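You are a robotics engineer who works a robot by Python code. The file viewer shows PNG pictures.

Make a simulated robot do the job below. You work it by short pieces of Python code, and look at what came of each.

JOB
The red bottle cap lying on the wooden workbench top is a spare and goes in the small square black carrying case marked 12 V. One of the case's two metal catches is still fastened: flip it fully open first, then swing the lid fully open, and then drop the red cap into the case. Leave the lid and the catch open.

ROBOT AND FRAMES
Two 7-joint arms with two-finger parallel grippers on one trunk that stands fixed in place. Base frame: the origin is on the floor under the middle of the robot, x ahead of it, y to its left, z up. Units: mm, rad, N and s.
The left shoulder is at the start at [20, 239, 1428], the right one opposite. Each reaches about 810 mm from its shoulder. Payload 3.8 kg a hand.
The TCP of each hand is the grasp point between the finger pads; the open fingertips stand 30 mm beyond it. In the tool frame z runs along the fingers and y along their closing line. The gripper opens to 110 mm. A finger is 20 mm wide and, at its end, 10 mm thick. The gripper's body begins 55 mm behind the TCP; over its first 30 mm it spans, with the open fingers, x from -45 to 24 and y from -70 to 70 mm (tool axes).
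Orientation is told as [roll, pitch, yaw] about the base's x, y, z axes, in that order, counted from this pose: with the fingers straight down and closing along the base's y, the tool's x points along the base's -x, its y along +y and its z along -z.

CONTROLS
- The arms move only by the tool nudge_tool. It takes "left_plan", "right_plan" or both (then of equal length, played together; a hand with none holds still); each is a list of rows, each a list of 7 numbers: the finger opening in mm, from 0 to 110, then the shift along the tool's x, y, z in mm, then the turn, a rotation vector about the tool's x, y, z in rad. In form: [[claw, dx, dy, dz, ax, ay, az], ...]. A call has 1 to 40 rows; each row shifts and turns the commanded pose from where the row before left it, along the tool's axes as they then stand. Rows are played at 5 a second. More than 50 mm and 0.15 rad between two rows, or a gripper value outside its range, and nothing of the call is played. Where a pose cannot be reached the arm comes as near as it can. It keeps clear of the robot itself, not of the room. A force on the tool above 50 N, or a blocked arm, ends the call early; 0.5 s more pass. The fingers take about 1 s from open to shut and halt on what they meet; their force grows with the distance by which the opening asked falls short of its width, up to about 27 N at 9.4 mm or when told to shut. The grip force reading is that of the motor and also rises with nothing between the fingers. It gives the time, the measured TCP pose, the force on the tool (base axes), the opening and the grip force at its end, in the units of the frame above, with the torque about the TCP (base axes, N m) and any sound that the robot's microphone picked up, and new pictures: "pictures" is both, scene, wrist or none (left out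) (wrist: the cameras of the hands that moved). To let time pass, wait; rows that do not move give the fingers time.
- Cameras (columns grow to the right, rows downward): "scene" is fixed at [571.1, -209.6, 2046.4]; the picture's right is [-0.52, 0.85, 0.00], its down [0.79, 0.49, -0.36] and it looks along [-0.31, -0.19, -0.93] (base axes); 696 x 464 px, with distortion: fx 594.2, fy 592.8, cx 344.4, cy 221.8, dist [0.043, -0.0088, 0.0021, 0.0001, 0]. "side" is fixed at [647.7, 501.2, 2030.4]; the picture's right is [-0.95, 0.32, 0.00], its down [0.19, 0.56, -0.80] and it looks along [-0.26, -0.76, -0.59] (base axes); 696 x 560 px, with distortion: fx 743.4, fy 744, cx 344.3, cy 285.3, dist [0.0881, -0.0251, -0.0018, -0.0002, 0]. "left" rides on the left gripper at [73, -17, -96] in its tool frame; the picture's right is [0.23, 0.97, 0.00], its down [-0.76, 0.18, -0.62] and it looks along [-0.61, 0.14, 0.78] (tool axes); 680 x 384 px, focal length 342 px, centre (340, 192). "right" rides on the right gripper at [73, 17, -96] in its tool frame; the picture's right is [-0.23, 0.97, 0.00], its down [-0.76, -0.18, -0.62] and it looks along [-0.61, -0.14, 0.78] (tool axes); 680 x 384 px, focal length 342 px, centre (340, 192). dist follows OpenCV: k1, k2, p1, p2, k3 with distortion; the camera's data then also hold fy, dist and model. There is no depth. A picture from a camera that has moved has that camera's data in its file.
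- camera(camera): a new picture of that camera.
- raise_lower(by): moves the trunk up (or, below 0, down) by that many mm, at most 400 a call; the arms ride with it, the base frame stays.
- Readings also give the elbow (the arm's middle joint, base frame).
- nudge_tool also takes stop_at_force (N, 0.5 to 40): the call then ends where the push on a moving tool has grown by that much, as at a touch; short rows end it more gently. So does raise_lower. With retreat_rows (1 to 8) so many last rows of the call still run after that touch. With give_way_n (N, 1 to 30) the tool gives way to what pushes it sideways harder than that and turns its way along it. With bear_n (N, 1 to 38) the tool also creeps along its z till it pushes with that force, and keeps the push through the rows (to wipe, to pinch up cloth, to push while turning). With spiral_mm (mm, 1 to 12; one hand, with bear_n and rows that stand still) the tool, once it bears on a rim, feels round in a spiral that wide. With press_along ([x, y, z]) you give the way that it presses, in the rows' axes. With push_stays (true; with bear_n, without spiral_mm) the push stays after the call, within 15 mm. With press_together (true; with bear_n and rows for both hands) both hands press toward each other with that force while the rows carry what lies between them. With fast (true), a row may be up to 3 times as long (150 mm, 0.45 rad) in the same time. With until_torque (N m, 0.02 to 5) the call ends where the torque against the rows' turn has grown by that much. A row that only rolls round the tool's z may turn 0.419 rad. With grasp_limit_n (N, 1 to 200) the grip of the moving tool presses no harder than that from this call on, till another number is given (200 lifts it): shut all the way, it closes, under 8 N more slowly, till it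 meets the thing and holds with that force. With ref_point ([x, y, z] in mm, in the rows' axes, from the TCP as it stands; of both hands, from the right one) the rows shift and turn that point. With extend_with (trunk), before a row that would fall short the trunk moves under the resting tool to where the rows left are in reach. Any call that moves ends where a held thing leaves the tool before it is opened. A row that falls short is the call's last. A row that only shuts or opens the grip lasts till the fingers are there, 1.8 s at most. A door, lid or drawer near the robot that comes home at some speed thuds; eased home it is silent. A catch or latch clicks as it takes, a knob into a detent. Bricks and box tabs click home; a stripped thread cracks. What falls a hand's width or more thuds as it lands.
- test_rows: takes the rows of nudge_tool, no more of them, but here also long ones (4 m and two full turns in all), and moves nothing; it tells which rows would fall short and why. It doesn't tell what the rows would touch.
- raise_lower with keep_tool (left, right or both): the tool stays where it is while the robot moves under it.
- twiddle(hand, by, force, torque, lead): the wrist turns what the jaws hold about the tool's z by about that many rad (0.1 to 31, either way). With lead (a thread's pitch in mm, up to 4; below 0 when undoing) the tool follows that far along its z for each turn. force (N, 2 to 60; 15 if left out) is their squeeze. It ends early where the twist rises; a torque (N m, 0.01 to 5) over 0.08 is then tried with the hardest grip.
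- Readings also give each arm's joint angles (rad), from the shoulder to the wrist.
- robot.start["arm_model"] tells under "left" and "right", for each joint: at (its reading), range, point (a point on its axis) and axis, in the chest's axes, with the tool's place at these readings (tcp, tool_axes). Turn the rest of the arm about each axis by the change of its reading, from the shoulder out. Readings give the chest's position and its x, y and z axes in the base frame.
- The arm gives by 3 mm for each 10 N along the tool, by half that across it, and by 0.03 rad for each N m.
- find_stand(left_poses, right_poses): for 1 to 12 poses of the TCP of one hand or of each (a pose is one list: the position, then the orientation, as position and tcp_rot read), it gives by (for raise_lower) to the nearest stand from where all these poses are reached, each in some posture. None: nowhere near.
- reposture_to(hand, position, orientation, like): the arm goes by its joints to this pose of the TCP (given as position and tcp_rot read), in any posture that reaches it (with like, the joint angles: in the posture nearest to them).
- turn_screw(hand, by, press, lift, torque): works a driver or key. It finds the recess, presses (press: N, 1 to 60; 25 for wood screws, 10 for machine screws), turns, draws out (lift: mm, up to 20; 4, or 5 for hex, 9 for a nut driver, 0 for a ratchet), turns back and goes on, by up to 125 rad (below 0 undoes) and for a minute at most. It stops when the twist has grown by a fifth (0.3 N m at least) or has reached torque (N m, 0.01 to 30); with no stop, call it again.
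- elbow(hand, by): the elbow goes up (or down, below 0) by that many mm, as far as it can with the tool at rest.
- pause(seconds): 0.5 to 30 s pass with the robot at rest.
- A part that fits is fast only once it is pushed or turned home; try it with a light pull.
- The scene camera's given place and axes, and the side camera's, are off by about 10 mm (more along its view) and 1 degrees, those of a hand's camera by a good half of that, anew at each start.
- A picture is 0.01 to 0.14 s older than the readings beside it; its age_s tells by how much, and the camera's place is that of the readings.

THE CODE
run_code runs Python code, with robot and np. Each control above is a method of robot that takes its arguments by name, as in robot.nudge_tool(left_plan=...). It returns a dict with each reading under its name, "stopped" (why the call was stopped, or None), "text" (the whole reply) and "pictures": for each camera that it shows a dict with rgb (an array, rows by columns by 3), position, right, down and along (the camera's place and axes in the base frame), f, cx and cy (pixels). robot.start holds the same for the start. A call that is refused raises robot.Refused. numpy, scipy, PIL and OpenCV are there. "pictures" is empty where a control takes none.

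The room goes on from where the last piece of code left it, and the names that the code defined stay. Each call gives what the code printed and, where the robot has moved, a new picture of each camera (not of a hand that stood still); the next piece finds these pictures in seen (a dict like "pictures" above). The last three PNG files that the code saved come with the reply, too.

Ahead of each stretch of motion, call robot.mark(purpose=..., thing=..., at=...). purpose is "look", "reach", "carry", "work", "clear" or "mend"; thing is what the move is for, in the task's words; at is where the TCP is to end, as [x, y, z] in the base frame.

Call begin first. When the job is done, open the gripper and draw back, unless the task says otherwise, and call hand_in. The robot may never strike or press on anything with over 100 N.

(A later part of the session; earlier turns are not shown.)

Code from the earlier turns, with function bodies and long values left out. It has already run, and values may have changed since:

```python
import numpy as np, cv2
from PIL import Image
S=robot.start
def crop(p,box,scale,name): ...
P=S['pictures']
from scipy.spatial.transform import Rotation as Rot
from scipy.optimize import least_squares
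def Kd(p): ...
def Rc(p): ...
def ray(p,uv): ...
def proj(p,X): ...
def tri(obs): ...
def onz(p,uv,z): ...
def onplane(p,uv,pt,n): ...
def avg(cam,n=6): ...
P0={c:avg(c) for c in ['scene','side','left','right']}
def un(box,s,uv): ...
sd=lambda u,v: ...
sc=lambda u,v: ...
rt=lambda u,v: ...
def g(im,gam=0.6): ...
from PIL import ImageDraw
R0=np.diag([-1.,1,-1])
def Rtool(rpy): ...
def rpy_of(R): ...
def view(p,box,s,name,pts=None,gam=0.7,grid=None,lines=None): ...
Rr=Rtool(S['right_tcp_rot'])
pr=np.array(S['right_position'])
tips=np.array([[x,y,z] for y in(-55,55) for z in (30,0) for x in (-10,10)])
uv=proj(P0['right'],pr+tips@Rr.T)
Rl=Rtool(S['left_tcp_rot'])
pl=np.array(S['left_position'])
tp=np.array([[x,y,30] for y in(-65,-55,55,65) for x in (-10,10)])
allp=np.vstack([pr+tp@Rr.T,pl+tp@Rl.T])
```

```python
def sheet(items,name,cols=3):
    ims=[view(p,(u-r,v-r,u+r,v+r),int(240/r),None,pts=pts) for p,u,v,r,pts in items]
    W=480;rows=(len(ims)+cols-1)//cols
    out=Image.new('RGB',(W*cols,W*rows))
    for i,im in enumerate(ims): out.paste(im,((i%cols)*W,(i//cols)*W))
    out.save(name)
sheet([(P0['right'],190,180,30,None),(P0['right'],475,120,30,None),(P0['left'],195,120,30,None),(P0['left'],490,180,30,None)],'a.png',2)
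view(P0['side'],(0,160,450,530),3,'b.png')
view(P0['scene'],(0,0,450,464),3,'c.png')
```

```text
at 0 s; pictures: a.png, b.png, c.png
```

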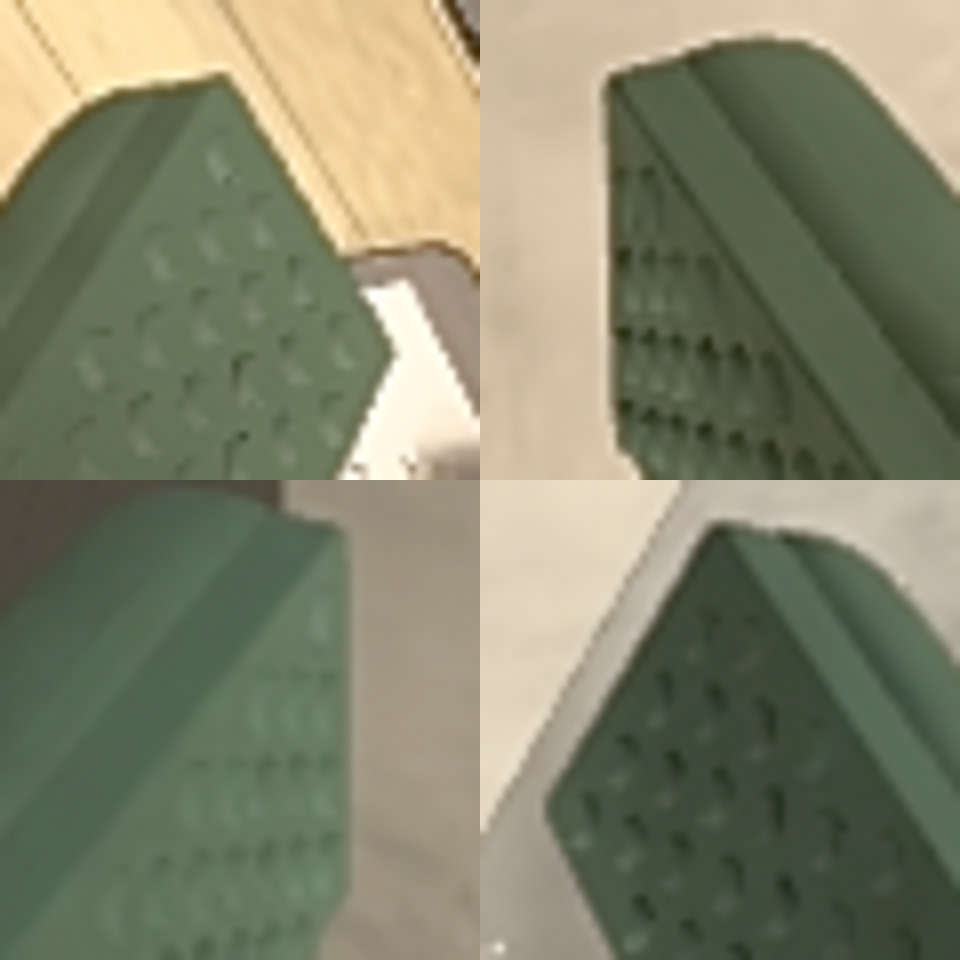

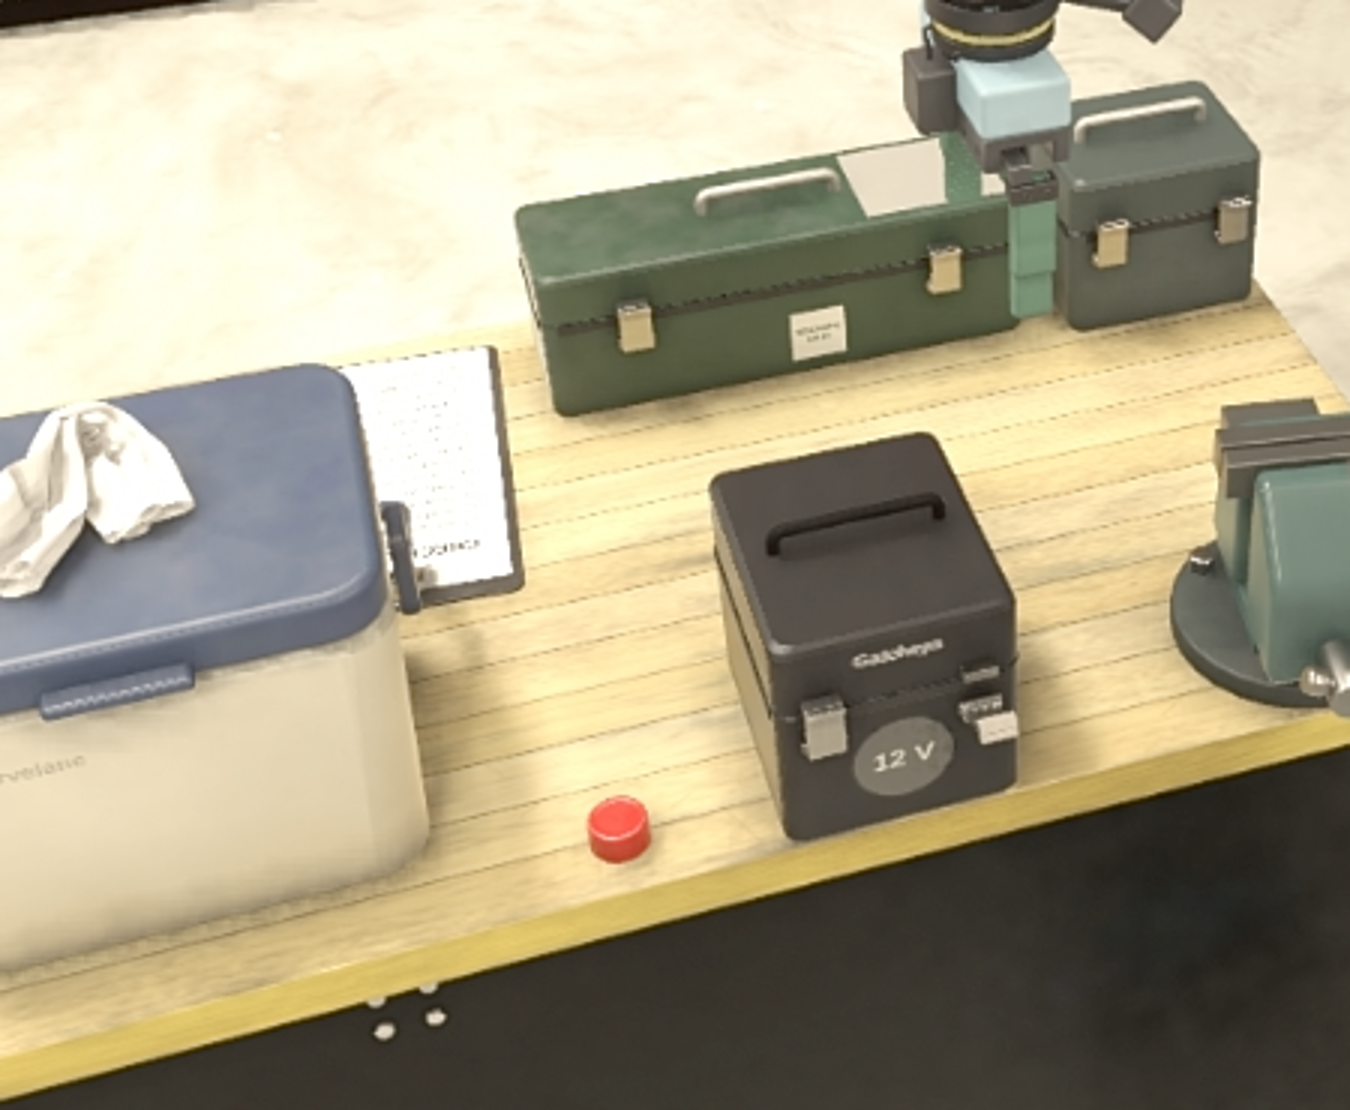

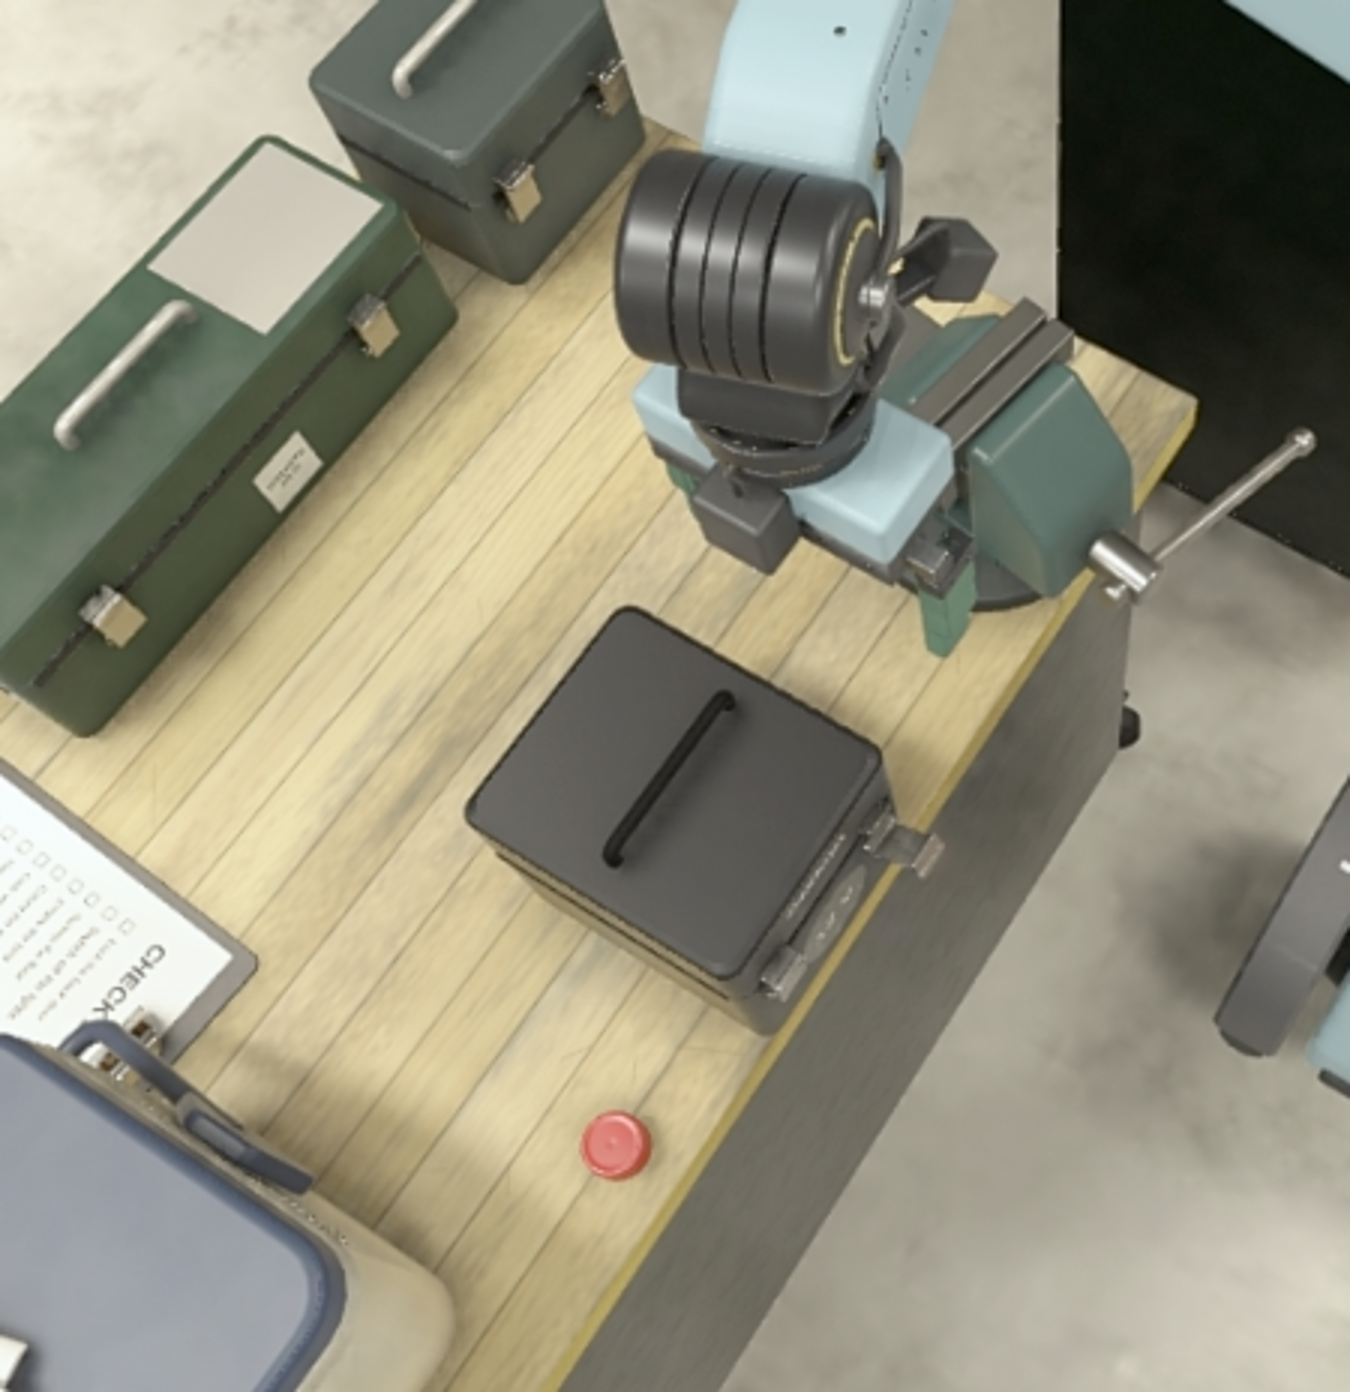

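```python
IM={c:(c,P0[c]) for c in P0}
OBS=[];FIX={}
def ob(name,img,uv,s=0.7): OBS.append((name,img,np.array(uv,float),s))
def U(box,s): return lambda u,v: un(box,s,(u,v))
sdA=U((180,280),5);scA=U((140,190),5);rtA=U((150,0),5)
sd3=U((0,160),3);sc3=U((0,0),3);sd4=U((300,180),4);sc3b=U((200,130),3)
sdB=U((250,370),11);scB=U((235,255),11);lfB=U((0,0),9);rt2=U((40,60),2)
# fingers
for n,t,uv in [('r1',(10,-55,30),un((160,150),8,(224,73))),('r0',(-10,-55,30),un((160,150),8,(397,353))),('r5',(10,55,30),un((445,90),8,(606-480,78))),('r4',(-10,55,30),un((445,90),8,(616-480,446)))]:
    FIX[n]=pr+Rr@np.array(t);ob(n,'right',uv,0.8)
for n,t,uv in [('l1',(10,-55,30),un((165,90),8,(348,526-480))),('l0',(-10,-55,30),un((165,90),8,(350,893-480))),('l5',(10,55,30),un((460,150),8,(716-480,520-480))),('l4',(-10,55,30),un((460,150),8,(544-480,808-480)))]:
    FIX[n]=pl+Rl@np.array(t);ob(n,'left',uv,0.8)
FIX['rt']=pr+Rr@np.array([0,63,29]);ob('rt','side',sd4(178,342),1)
FIX['rt2']=pr+Rr@np.array([-9,63,29]);ob('rt2','scene',sc3b(344,266),1.2)
FIX['lt']=pl+Rl@np.array([0,63,29]);ob('lt','side',sd4(848,948),1)
FIX['lt2']=pl+Rl@np.array([-9,-60,29]);ob('lt2','scene',sc3b(1138,500),1.5)
ob('cap','side',sdA(131,762));ob('cap','scene',scA(322,957));ob('cap','right',rtA(960,745));ob('cap','left',lfB(445,835))
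ob('hfar','side',sdA(388,295),1.2);ob('hfar','scene',scA(318,470),1.2);ob('hfar','right',rtA(648,698),1.5)
ob('hnear','side',sdA(662,232),1.2);ob('hnear','scene',scA(506,212),1.2);ob('hnear','right',rtA(477,250),1.5)
ob('12V','side',sdB(563,462));ob('12V','scene',scB(477,540))
ob('one','side',sdB(480,490),1);ob('one','scene',scB(425,622),1);ob('one','left',lfB(310,55),1)
ob('lipA','side',sdB(203,320));ob('lipA','scene',scB(275,832));ob('lipA','left',lfB(208,482));ob('lipA','right',rtA(1085,543))
ob('lipB','side',sdB(353,290));ob('lipB','scene',scB(372,703));ob('lipB','left',lfB(158,325));ob('lipB','right',rtA(1070,461))
ob('botA','side',sdB(224,478));ob('botA','scene',scB(290,868));ob('botA','left',lfB(347,405))
ob('botB','side',sdB(357,445));ob('botB','left',lfB(305,260))
ob('hookA','side',sdB(188,262),1);ob('hookA','scene',scB(205,785));ob('hookA','left',lfB(92,468));ob('hookA','right',rtA(1030,553),1)
ob('olipA','side',sdB(848,420));ob('olipA','scene',scB(795,416))
ob('olipB','side',sdB(985,388));ob('olipB','scene',scB(880,295))
ob('ohookA','side',sdB(832,330));ob('ohookA','scene',scB(762,372));ob('ohookA','right',rtA(1080,102),1)
ob('vball','side',sd4(953,907));ob('vball','scene',sc3(1300,441))
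ob('vball2','side',sd4(551,828),1);ob('vball2','scene',sc3(1113,592),1.5)
ob('lab','side',sd3(818,333));ob('lab','scene',sc3(288,472));ob('lab','right',(15,79),1)
ob('paper1','side',sd3(836,155));ob('paper1','scene',sc3(147,267))
ob('paper2','side',sd3(868,217));ob('paper2','scene',sc3(265,334))
ob('clip','side',sd3(522,586),1);ob('clip','scene',sc3(257,962),1);ob('clip','right',rt2(354,243),1.5)
ob('gc1','side',sd3(636,332),1);ob('gc1','scene',sc3(124,622),1);ob('gc1','right',rt2(60,220),1.5)
ob('gc2','side',sd3(1112,248),1);ob('gc2','scene',sc3(523,198),1)
CORR={c:np.zeros(6) for c in P0}
def fixcam(p,c,corr=None):
    d=(CORR if corr is None else corr)[c];M=Rc(p);q=dict(p)
    q['position']=np.array(p['position'])+M.T@d[:3]
    M2=Rot.from_rotvec(d[3:]).as_matrix()@M
    q['right'],q['down'],q['along']=M2;return q
def bundle(verbose=True):
    global CORR,PTS
    names=sorted({o[0] for o in OBS if o[0] not in FIX}); cams=['scene','side','left','right']
    names=[n for n in names if sum(o[0]==n for o in OBS)>1]
    obs=[o for o in OBS if o[0] in FIX or o[0] in names]
    X0=[tri([(fixcam(IM[i][1],IM[i][0]),uv) for nn,i,uv,s in obs if nn==n])[0] for n in names]
    pri={'scene':[10,10,15,.017,.017,.017],'side':[10,10,15,.017,.017,.017],'left':[4,4,6,.01,.01,.01],'right':[4,4,6,.01,.01,.01]}
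    def res(x):
        corr={c:x[6*i:6*i+6] for i,c in enumerate(cams)}
        pts=dict(FIX);pts.update({n:x[24+3*i:27+3*i] for i,n in enumerate(names)})
        C={i:fixcam(p,c,corr) for i,(c,p) in IM.items()}
        r=[(proj(C[i],pts[n])[0]-uv)/s for n,i,uv,s in obs]
        return np.concatenate(r+[corr[c]/pri[c] for c in cams])
    x0=np.concatenate([CORR[c] for c in cams]+X0)
    r=least_squares(res,x0,loss='soft_l1',f_scale=1.5,x_scale='jac')
    CORR={c:r.x[6*i:6*i+6] for i,c in enumerate(cams)}
    PTS={n:r.x[24+3*i:27+3*i] for i,n in enumerate(names)}
    cov=np.linalg.inv(r.jac.T@r.jac);sg=np.sqrt(np.diag(cov))
    if verbose:
        for c in cams: print(c,CORR[c][:3],np.degrees(CORR[c][3:]))
        for i,n in enumerate(names): print(n,PTS[n],sg[24+3*i:27+3*i])
        rr=res(r.x)
        for k,(n,i,uv,s) in enumerate(obs):
            e=rr[2*k:2*k+2]*s
            if np.linalg.norm(e)>1.5: print('  resid',n,i,e)
bundle()
```

```text
scene [-9.2 -8.5 -1.1] [-1.   0.4 -0.3]
side [ 7.8 -2.3 -0.6] [ 0.3  0.1 -0.2]
left [-6.1 -2.6  8.2] [-0.2 -0.  -0.2]
right [ 6.3 -2.7  5.6] [ 0.1  0.4 -0.2]
12V [ 401.3 -478.2  977.4] [2.5 3.2 4.5]
botA [ 464.9 -466.5 1006.7] [2.2 2.5 3.3]
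botB [ 441.4 -465.1 1008.1] [2.3 3.1 3.8]
cap [ 582.4 -522.9  939. ] [2.7 2.9 3.8]
clip [ 608.8 -789.   919.4] [3.2 5.5 6.3]
gc1 [ 480.6 -970.3  997.7] [2.9 7.7 6.6]
gc2 [  86.2 -950.9 1004.2] [ 5.2 10.1  9.6]
hfar [ 455.8 -573.9 1099.2] [2.1 2.6 3.8]
hnear [ 346.8 -572.9 1099.8] [2.  2.7 4.5]
hookA [ 465.1 -476.3 1048.2] [2.1 2.1 2.8]
lab [ 334.5 -979.   956.8] [2.9 8.7 7.3]
lipA [ 465.4 -462.2 1046.2] [2.  2.  2.7]
lipB [ 441.2 -461.1 1047.2] [2.  2.  2.5]
ohookA [ 362.6 -442.2 1031.3] [2.  2.  2.9]
olipA [ 362.5 -436.2 1015.7] [2.3 2.8 4. ]
olipB [ 338.2 -435.2 1016.2] [2.4 2.9 4.1]
one [ 418.2 -476.2  979.2] [2.4 3.1 4.2]
paper1 [  281.8 -1097.   1049.3] [ 3.6 11.2  8.7]
paper2 [ 280.8 -998.6 1046.6] [3.3 9.1 7.7]
vball [ -80.9 -401.2  906.8] [4.6 4.6 6.9]
vball2 [ 133.8 -437.7  996.9] [3.9 5.  6.8]
  resid hnear right [-0.7  1.3]
at 0 s; pictures: none, as the robot has not moved
```

```python
C={c:fixcam(P0[c],c) for c in P0}
T=lambda *o:tri([(C[c],uv) for c,uv in o])
print('FL',T(('side',sdA(392,483)),('scene',scA(512,678)),('right',rtA(1020,670))))
print('FR',T(('side',sdA(787,398)),('scene',scA(764,303)),('right',rtA(875,22))))
print('BL',T(('side',sdA(287,198)),('scene',scA(78,410)),('right',rtA(372,808))))
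print('BR',T(('side',sdA(653,122)),('scene',scA(345,62)),('right',rtA(68,235))))
print('botFL',T(('side',sdA(415,797)),('scene',scA(568,775))))
print('seam side front',T(('side',sdA(386,598)),('scene',scA(517,714))))
print('seam side back',T(('side',sdA(293,318)),('scene',scA(128,472))))
print('seam -x side back',onplane(C['right'],rtA(170,152),[325,0,0],[1,0,0]),onplane(C['right'],rtA(720,3),[325,0,0],[1,0,0]))
print('keeper A',T(('side',sdB(783,172)),('scene',scB(592,300))),T(('side',sdB(912,140)),('scene',scB(692,196))))
for nm,uv in [('seam',sdB(560,228)),('band',sdB(560,262)),('keeper root',sdB(845,120)),('hinge top',sdB(845,250))]: print(nm,onplane(C['side'],uv,[0,-478.5,0],[0,1,0]))
for nm,uv in [('seam',lfB(45,130)),('band',lfB(98,130))]: print(nm,onplane(C['left'],uv,[0,-478.5,0],[0,1,0]))
print('tub corner',T(('side',sd3(365,590)),('scene',sc3(320,1270))),onz(C['side'],sd3(428,845),920),onz(C['scene'],sc3(452,1320),920))
print('tub handle',T(('side',sd3(412,610)),('scene',sc3(305,1185))),T(('side',sd3(395,508)),('scene',sc3(95,1025))))
print('vise',T(('side',sd4(483,555)),('scene',sc3(978,457))),onz(C['side'],sd4(362,730),930))
print('edge',onz(C['side'],sd3(600,895),920),onz(C['scene'],sc3(650,1237),920))
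```

```text
FL (array([ 477. , -482.9, 1087.9]), [1.4, 1.6, 1.3])
FR (array([ 326.5, -481.7, 1087.8]), [0.1, 1.3, 1.2])
BL (array([ 478.3, -662.5, 1084.2]), [0.3, 0.8, 0.6])
BR (array([ 326. , -662.1, 1084.1]), [0.8, 1.0, 0.4])
botFL (array([ 480.3, -488. ,  917.6]), [1.0, 1.0])
seam side front (array([ 482.1, -489.6, 1026.4]), [0.4, 0.4])
seam side back (array([ 482. , -659.1, 1024.6]), [0.1, 0.1])
seam -x side back [ 325.  -665.5 1012.6] [ 325.  -520.7 1017.7]
keeper A (array([ 366.3, -468.1, 1044.6]), [2.7, 2.7]) (array([ 344.8, -462.5, 1050.5]), [2.7, 2.7])
seam [ 400.5 -478.5 1033.6]
band [ 400.8 -478.5 1025.6]
keeper root [ 349.1 -478.5 1043. ]
hinge top [ 349.7 -478.5 1011.9]
seam [ 420.  -478.5 1033.5]
band [ 421.9 -478.5 1023.8]
tub corner (array([ 700.1, -550.3, 1146.7]), [1.2, 1.2]) [ 700.8 -556.8  920. ] [ 713.  -547.5  920. ]
tub handle (array([ 681. , -612.3, 1070.9]), [0.3, 0.3]) (array([ 682.8, -802.8, 1003.1]), [0.7, 0.7])
vise (array([ 136.2, -534. , 1094.8]), [1.3, 1.3]) [ 167.6 -599.9  930. ]
edge [ 603.3 -479.1  920. ] [ 615.3 -475.1  920. ]
at 0 s; pictures: none, as the robot has not moved
```

```python
from scipy.spatial.transform import Slerp
AM=S['arm_model']['right']
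def fk(q,chest):
    R=np.eye(3);t=np.zeros(3);pts=[]
    for i in range(7):
        a=np.array(AM['axis'][i]);a=a/np.linalg.norm(a);p=np.array(AM['point'][i])
        pts.append(R@p+t+chest)
        Ri=Rot.from_rotvec(a*(q[i]-AM['at'][i])).as_matrix()
        t=R@(p-Ri@p)+t;R=R@Ri
    return R@np.array(AM['tcp'])+t+chest,R@np.array(AM['tool_axes']).T,np.array(pts)
def ik(p,R,q0,chest,w=0.02):
    lo,hi=np.array(AM['range']).T
    def f(q):
        pp,RR,_=fk(q,chest)
        return np.concatenate([(pp-p)/100,Rot.from_matrix(RR@R.T).as_rotvec()*2,w*(q-q0)])
    r=least_squares(f,np.clip(q0,lo+1e-3,hi-1e-3),bounds=(lo,hi));pp,RR,pts=fk(r.x,chest)
    return r.x,np.linalg.norm(pp-p),pts
def frame(z,x):
    z=np.array(z,float);z/=np.linalg.norm(z);x=np.array(x,float);x-=z*(x@z);x/=np.linalg.norm(x)
    return np.column_stack([x,np.cross(z,x),z])
rad=np.radians
Rcatch=lambda ph:frame([0,-np.sin(rad(ph)),-np.cos(rad(ph))],[0,np.cos(rad(ph)),-np.sin(rad(ph))])
Rlid=lambda ph,s=-1:frame([0,-np.sin(rad(ph)),-np.cos(rad(ph))],[s,0,0])
def interp(p0,R0_,p1,R1,n):
    sl=Slerp([0,1],Rot.from_matrix([R0_,R1]))
    return [(np.array(p0)+(np.array(p1)-p0)*k/n,sl(k/n).as_matrix()) for k in range(1,n+1)]
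for s in (-1,1):
  for dz in (-180,):
    ch=np.array([1.1,-1,1428.3+dz]);q=np.array(S['right_joint angles']);p=pr+[0,0,dz];R=Rr
    print('side',s,'dz',dz)
    for nm,p1,R1 in [('catch0',[453,-445,1070],Rcatch(25)),('catch1',[453,-412,1020],Rcatch(90)),('lid0',[350,-465,1075],Rlid(60,s)),('lid45',[350,-570,1170],Rlid(45,s)),('lid105',[350,-735,1190],Rlid(10,s)),('up',[380,-600,1280],Rlid(15,s)),('cap',[575,-510,955],frame([.3,-.4,-.87],[s,0,0])),('drop',[400,-560,1000],Rlid(15,s))]:
        for pp,RR in interp(p,R,p1,R1,6): q,e,pts=ik(pp,RR,q,ch)
        p,R=np.array(p1,float),R1
        print(nm,np.round(q,2).tolist(),round(e,1),'elbow',pts[3],'wrist',pts[5])
poses=[list(p)+list(rpy_of(R)) for p,R in [([453,-445,1070],Rcatch(25)),([453,-412,1020],Rcatch(90)),([350,-465,1075],Rlid(60)),([350,-735,1190],Rlid(10)),([575,-510,955],frame([.3,-.4,-.87],[-1,0,0]))]]
print(robot.find_stand(right_poses=[[float(a) for a in p] for p in poses])['text'])
```

```text
side -1 dz -180
catch0 [-0.77, 2.44, 0.29, 1.72, -1.39, 1.14, -0.93] 0.0 elbow [ 217.2 -440.6 1409.8] wrist [ 453.  -364.6 1242.2]
catch1 [-1.15, 2.57, 0.47, 1.89, -2.09, 1.87, -0.4] 56.9 elbow [ 285.6 -404.1 1337.2] wrist [ 406.9 -256.5 1107.1]
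lid0 [-0.83, 2.4, 0.29, 2.17, -1.92, 1.67, -1.93] 0.0 elbow [ 219.1 -451.5 1392.5] wrist [ 349.9 -300.5 1170. ]
lid45 [-0.18, 2.12, -0.01, 1.99, -1.85, 1.54, -2.6] 0.0 elbow [  80.8 -515.5 1407.3] wrist [ 350.  -435.7 1304.4]
lid105 [-0.01, 1.95, -0.15, 1.43, -1.57, 1.37, -3.0] 39.3 elbow [  51.1 -540.6 1364.3] wrist [ 338.2 -622.9 1350. ]
up [-0.37, 1.93, 0.66, 1.47, -1.57, 1.87, -3.0] 16.3 elbow [  89.5 -535.5 1361.2] wrist [ 373.1 -528.6 1455.7]
cap [-1.15, 2.57, 0.15, 1.29, -1.41, 0.51, -2.56] 15.6 elbow [ 282.3 -411.6 1332.6] wrist [ 500.5 -436.4 1129.6]
drop [-0.72, 2.25, -0.05, 1.62, -1.26, 0.82, -2.88] 0.0 elbow [ 176.5 -490.8 1381.3] wrist [ 400.  -510.8 1183.5]
side 1 dz -180
catch0 [-0.77, 2.44, 0.29, 1.72, -1.39, 1.14, -0.93] 0.0 elbow [ 217.2 -440.6 1409.8] wrist [ 453.  -364.6 1242.2]
catch1 [-1.15, 2.57, 0.47, 1.89, -2.09, 1.87, -0.4] 56.9 elbow [ 285.6 -404.1 1337.2] wrist [ 406.9 -256.5 1107.1]
lid0 [-0.94, 2.22, 0.49, 2.17, -2.03, 1.87, 1.13] 0.0 elbow [ 201.9 -489.  1348.5] wrist [ 350.1 -300.4 1169.9]
lid45 [-0.36, 1.79, 0.4, 1.99, -2.08, 1.87, 0.4] 0.0 elbow [  74.9 -552.2 1314.5] wrist [ 350.1 -435.6 1304.3]
lid105 [-0.56, 1.88, 0.56, 0.92, -1.51, 1.63, -0.49] 0.0 elbow [ 101.4 -542.7 1329.8] wrist [ 350.1 -701.9 1377.1]
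up [-0.37, 1.98, 0.61, 1.35, -1.5, 1.84, -0.05] 0.0 elbow [  95.7 -528.9 1373.7] wrist [ 380.1 -550.8 1463.5]
cap [-1.15, 2.57, 0.16, 1.29, -1.41, 0.51, 0.59] 15.7 elbow [ 282.3 -411.6 1332.6] wrist [ 500.5 -436.3 1129.6]
drop [-0.72, 2.25, -0.05, 1.62, -1.26, 0.82, 0.27] 0.0 elbow [ 176.6 -490.8 1381.2] wrist [ 400.1 -510.8 1183.5]
solution.py:74: UserWarning: Gimbal lock detected. Setting third angle to zero since it is not possible to uniquely determine all angles.
by: -200.0
at 0 s; pictures: scene, side
```

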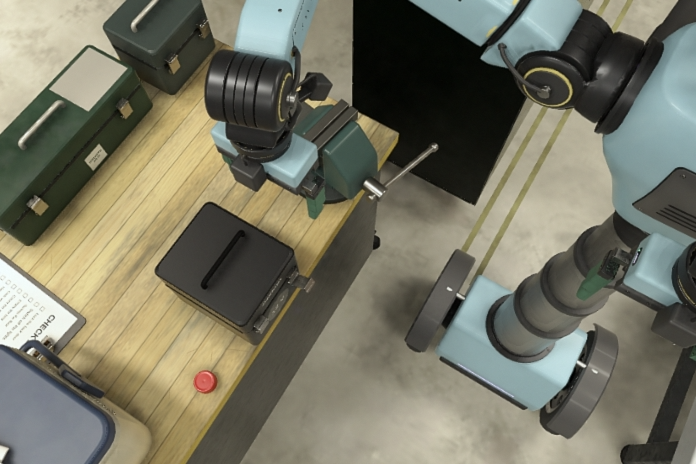

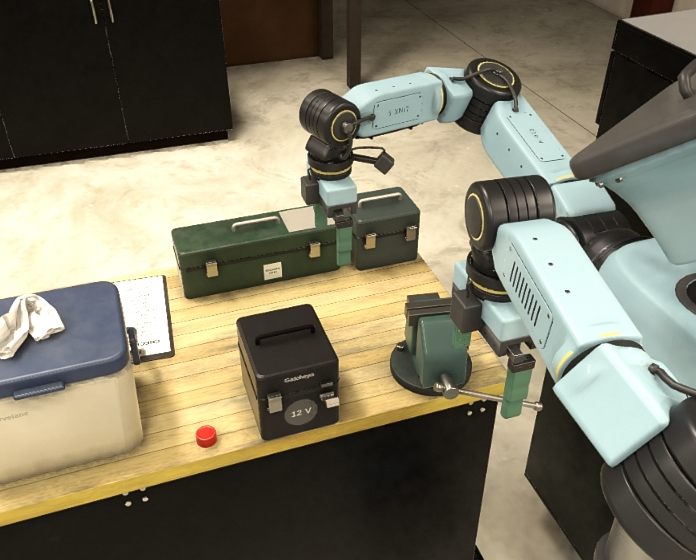

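```python
import warnings;warnings.filterwarnings('ignore')
s=1
for dz in (-220,-260,-300):
    ch=np.array([1.1,-1,1428.3+dz]);q=np.array(S['right_joint angles']);p=pr+[0,0,dz];R=Rr
    print('side',s,'dz',dz)
    for nm,p1,R1 in [('catch0',[453,-450,1070],Rcatch(15)),('catch1',[453,-415,1025],Rcatch(75)),('lid0',[350,-465,1075],Rlid(60,s)),('lid45',[350,-570,1170],Rlid(45,s)),('lid105',[350,-735,1190],Rlid(12,s)),('up',[350,-700,1280],Rlid(20,s)),('cap',[572,-510,955],frame([.35,-.35,-.87],[s,0,0])),('drop',[400,-560,1000],Rlid(15,s))]:
        for pp,RR in interp(p,R,p1,R1,6): q,e,pts=ik(pp,RR,q,ch)
        p,R=np.array(p1,float),R1
        print(nm,np.round(q,2).tolist(),round(e,1),'elbow',pts[3],'wrist',pts[5])
```

```text
side 1 dz -220
catch0 [-0.64, 2.4, 0.25, 1.66, -1.16, 1.14, -1.16] 0.0 elbow [ 189.4 -452.7 1384.9] wrist [ 453.  -400.8 1253.5]
catch1 [-1.15, 2.57, 0.58, 1.8, -1.98, 1.88, -0.47] 15.7 elbow [ 286.3 -401.7 1299.3] wrist [ 437.6 -243.3 1095.8]
lid0 [-0.91, 2.11, 0.63, 2.19, -2.05, 2.01, 1.0] 0.0 elbow [ 178.4 -507.2 1301. ] wrist [ 350.1 -300.4 1169.9]
lid45 [-0.48, 1.76, 0.67, 1.96, -2.09, 2.0, 0.3] 0.0 elbow [  77.7 -553.2 1266.8] wrist [ 350.1 -435.6 1304.3]
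lid105 [-0.62, 1.89, 0.78, 0.88, -1.64, 1.74, -0.51] 0.0 elbow [ 108.2 -539.6 1294.3] wrist [ 350.1 -695.4 1375.8]
up [-0.45, 1.97, 0.78, 1.01, -1.76, 1.88, -0.42] 0.0 elbow [ 102.3 -529.2 1328.6] wrist [ 350.1 -635.  1458.5]
cap [-1.15, 2.39, 0.44, 1.28, -1.56, 0.7, 0.51] 0.0 elbow [ 254.9 -451.  1283. ] wrist [ 505.6 -443.5 1120.2]
drop [-0.62, 2.04, 0.17, 1.64, -1.47, 1.14, 0.28] 0.0 elbow [ 131.1 -525.7 1313.3] wrist [ 400.1 -510.8 1183.5]
side 1 dz -260
catch0 [-0.57, 2.42, 0.24, 1.63, -1.1, 1.21, -1.22] 0.0 elbow [ 177.9 -447.3 1361.2] wrist [ 453.  -400.8 1253.5]
catch1 [-1.15, 2.57, 0.66, 1.76, -1.98, 2.0, -0.54] 1.5 elbow [ 286.7 -400.3 1260.9] wrist [ 451.4 -232.6 1076. ]
lid0 [-0.74, 2.14, 0.57, 2.2, -1.97, 2.01, 0.94] 0.0 elbow [ 165.5 -502.9 1289.7] wrist [ 350.1 -300.4 1169.9]
lid45 [-0.32, 1.84, 0.56, 1.91, -2.01, 2.0, 0.26] 0.0 elbow [  76.4 -546.3 1256.7] wrist [ 350.1 -435.6 1304.3]
lid105 [-0.58, 2.0, 0.7, 0.75, -1.56, 1.76, -0.58] 0.0 elbow [ 122.7 -525.8 1281.2] wrist [ 350.1 -695.4 1375.8]
up [-0.43, 2.1, 0.69, 0.84, -1.66, 1.87, -0.51] 0.0 elbow [ 116.2 -508.8 1321.4] wrist [ 350.1 -635.  1458.5]
cap [-1.15, 2.27, 0.68, 1.31, -1.69, 0.91, 0.44] 0.0 elbow [ 232.2 -475.5 1237.1] wrist [ 505.6 -443.5 1120.1]
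drop [-0.71, 1.84, 0.56, 1.64, -1.63, 1.46, 0.25] 0.0 elbow [ 106.7 -546.  1229.6] wrist [ 400.1 -510.8 1183.5]
side 1 dz -300
catch0 [-0.5, 2.45, 0.24, 1.59, -1.04, 1.29, -1.28] 0.0 elbow [ 168.2 -440.2 1335.8] wrist [ 453.  -400.8 1253.5]
catch1 [-1.05, 2.57, 0.64, 1.79, -1.95, 2.01, -0.6] 0.8 elbow [ 275.4 -400.6 1247.9] wrist [ 452.2 -232.5 1075. ]
lid0 [-0.59, 2.17, 0.53, 2.19, -1.89, 2.01, 0.86] 0.0 elbow [ 151.2 -497.  1275.8] wrist [ 350.1 -300.4 1169.9]
lid45 [-0.21, 1.94, 0.5, 1.85, -1.92, 1.98, 0.21] 0.0 elbow [  73.7 -535.6 1249.1] wrist [ 350.1 -435.6 1304.3]
lid105 [-0.63, 2.12, 0.67, 0.53, -1.48, 1.8, -0.7] 0.1 elbow [ 148.6 -504.6 1264.1] wrist [ 350.  -695.4 1375.8]
up [-0.49, 2.25, 0.64, 0.58, -1.57, 1.87, -0.66] 0.0 elbow [ 143.7 -480.2 1307.3] wrist [ 350.1 -635.  1458.5]
cap [-1.08, 2.25, 0.7, 1.32, -1.66, 0.99, 0.39] 0.0 elbow [ 223.1 -478.9 1211.4] wrist [ 505.6 -443.5 1120.1]
drop [-0.64, 1.85, 0.6, 1.63, -1.61, 1.56, 0.22] 0.0 elbow [ 103.4 -545.2 1197.4] wrist [ 400.1 -510.8 1183.5]
at 0 s; pictures: none, as the robot has not moved
```

```python
ST=dict(S)
def cur(): return np.array(ST['right_position'],float),Rtool(ST['right_tcp_rot'])
def rows_of(way,start=None):
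    p,R=start or cur();rows=[]
    for p1,R1,c in way:
        rows.append([float(c)]+[float(a) for a in R.T@(np.array(p1)-p)]+[float(a) for a in Rot.from_matrix(R.T@R1).as_rotvec()]);p,R=np.array(p1,float),R1
    return rows
def line(p0,Ra,c0,p1,Rb,c1,n,ease=True):
    sl=Slerp([0,1],Rot.from_matrix([Ra,Rb]));out=[]
    for k in range(1,n+1):
        t=k/n
        if ease: t=0.5*t+0.5*(3*t*t-2*t**3)
        out.append((np.array(p0)+(np.array(p1)-np.array(p0))*t,sl(t).as_matrix(),c0+(c1-c0)*t))
    return out
def rep(r):
    global ST
    ST=r
    print('stopped',r['stopped'],'t',r['clock'])
    for k in ['right_position','right_tcp_rot','right_wrist_force','right_torque','right_width','right_gripper_force','right_joint angles','right_elbow','chest position']:
        if k in r: print(' ',k,r[k])
    for l in r['text'].split('\n'):
        if not l.startswith(('left_','right_','clock','chest','trunk')): print(' ',l)
def go(way,start=None,**kw):
    r=robot.nudge_tool(right_plan=rows_of(way,start),**kw);rep(r);return r
p,R=cur()
way=line(p,R,110,[400,-430,1385],Rcatch(15),56,15)
print(robot.test_rows(right_plan=rows_of(way))['text'])
robot.mark(purpose='reach',thing='fastened metal catch of the 12 V case',at=[400,-430,1145])
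go(way)
IM['r1']=('right',avg('right',4))
rep(robot.raise_lower(by=-240))
IM['r2']=('right',avg('right',6));IM['sd2']=('side',avg('side',4));IM['sc2']=('scene',avg('scene',4))
view(IM['r2'][1],(140,0,540,260),4,'a.png',proj(fixcam(IM['r2'][1],'right'),[PTS[n] for n in ['lipA','lipB','botA','botB','hookA','olipA','olipB','ohookA','12V']]))
```

```text
every row is in reach
stopped None t 3.7
  right_position [399.5, -429.4, 1385.3]
  right_tcp_rot [0.006, -0.264, -1.574]
  right_wrist_force [0.3, -0.4, 0.6]
  right_torque [-0.01, -0.03, 0.03]
  right_width 56.1
  right_gripper_force 0.1
  right_joint angles [-0.316, 2.353, 0.241, 1.822, -1.126, 1.361, -1.138]
  right_elbow [117.4, -463.6, 1639.8]
  chest position [1.1, -1.3, 1428.7]
  right joints allow a turn about the tool's z of: [4.189, -1.92]
stopped None t 7.2
  right_position [399.8, -430.2, 1146.0]
  right_tcp_rot [0.006, -0.264, -1.574]
  right_wrist_force [-0.5, 0.0, 0.1]
  right_torque [-0.03, -0.04, -0.03]
  right_width 56.1
  right_gripper_force 0.1
  right_joint angles [-0.321, 2.339, 0.255, 1.824, -1.136, 1.372, -1.131]
  right_elbow [119.3, -464.3, 1394.1]
  chest position [-0.4, -0.3, 1189.5]
at 7 s; pictures: scene, right, left, side, a.png
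```

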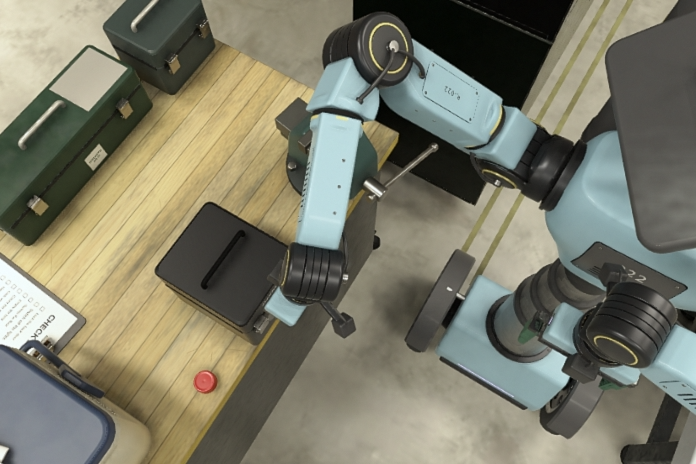

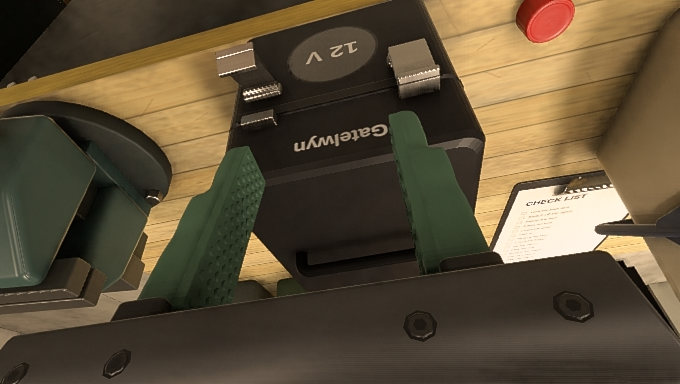

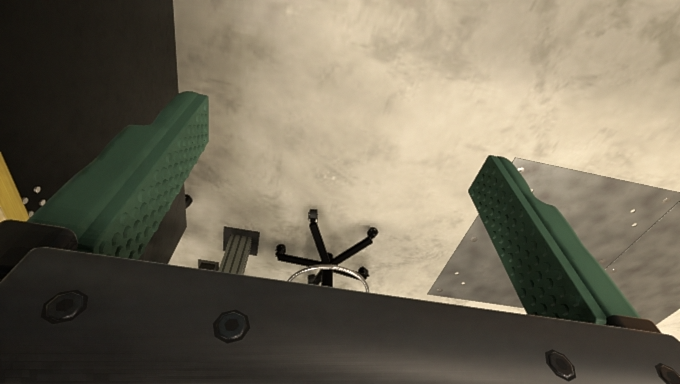

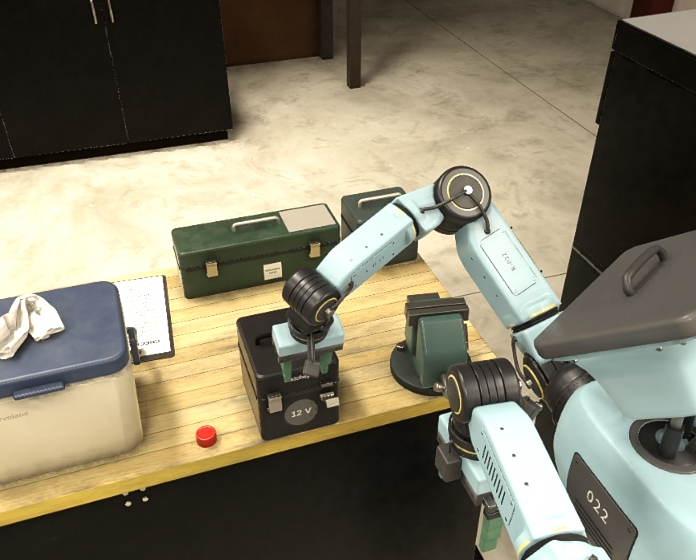

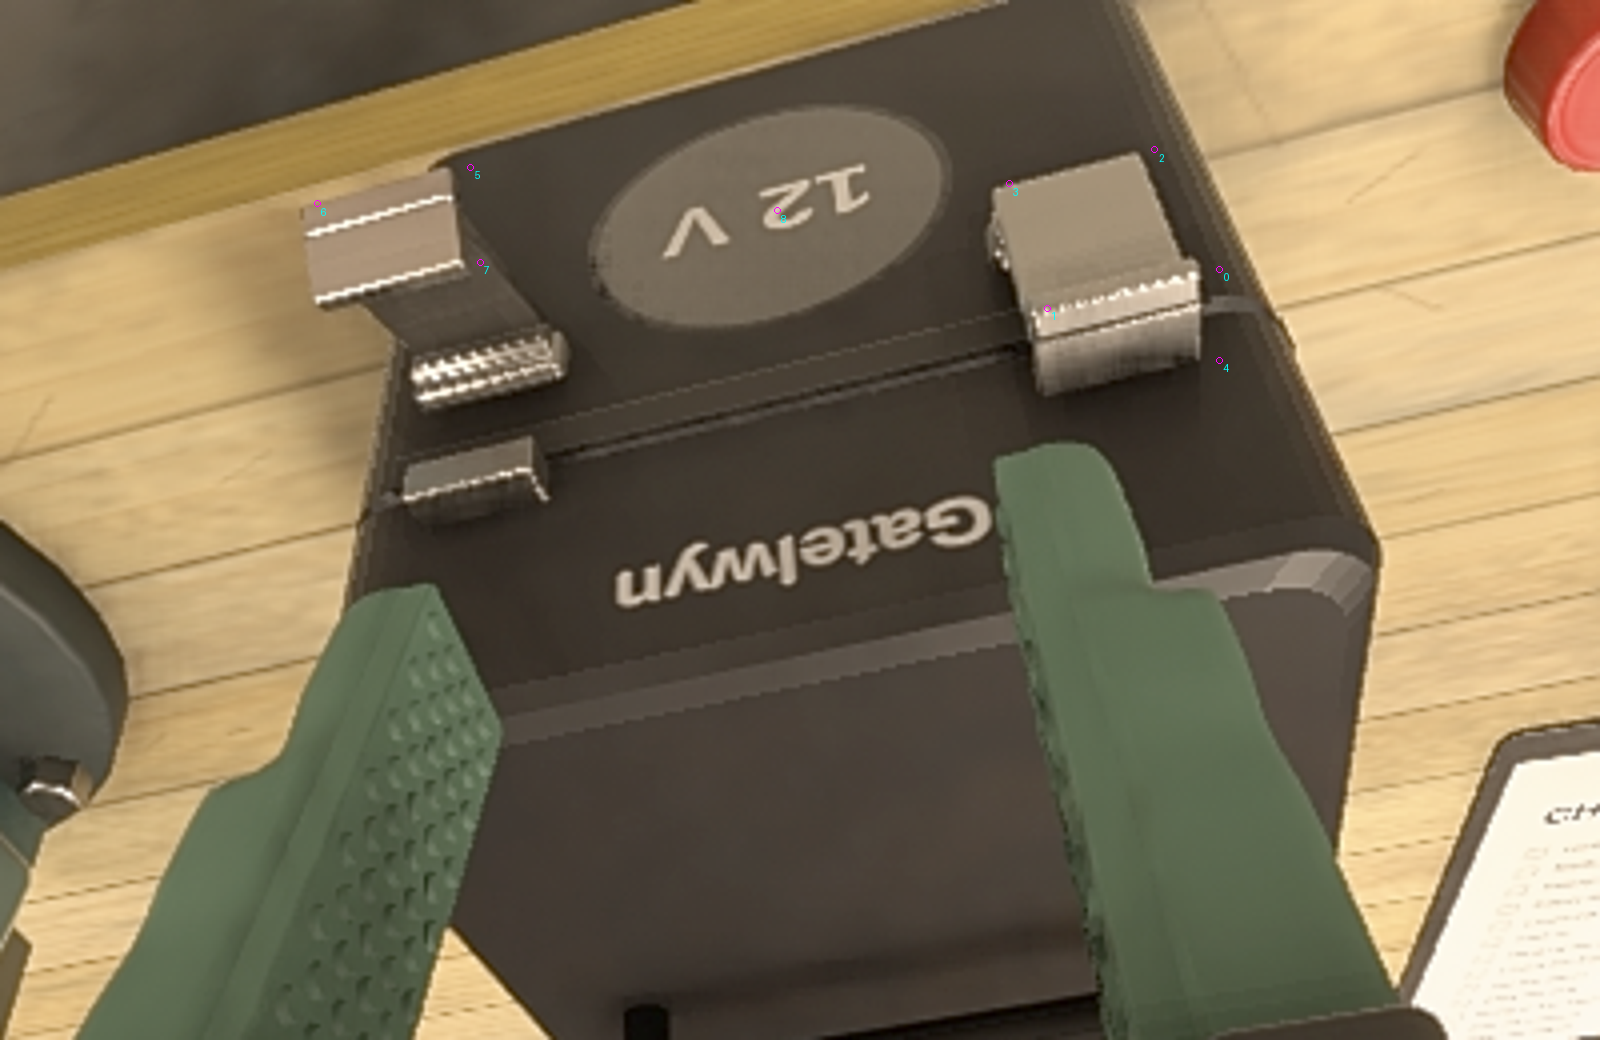

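```python
names=['lipA','lipB','botA','botB','hookA','olipA','olipB','ohookA','12V','cap']
uv1=proj(fixcam(IM['r1'][1],'right'),[PTS[n] for n in names]);print(uv1)
view(IM['r2'][1],(205,30,305,140),10,'a.png',gam=0.55)
view(IM['r2'][1],(370,25,470,125),10,'b.png',gam=0.55)
view(IM['r1'][1],(240,0,500,110),6,'c.png',uv1,gam=0.55)
```

```text
[[386.1 -78.2]
 [361.6 -71.8]
 [380.8 -85.3]
 [358.8 -79.7]
 [387.8 -60.6]
 [277.9 -88.1]
 [255.  -81.7]
 [279.5 -76. ]
 [324.5 -64.4]
 [472.4 -76.2]]
at 7 s; pictures: a.png, b.png, c.png
```

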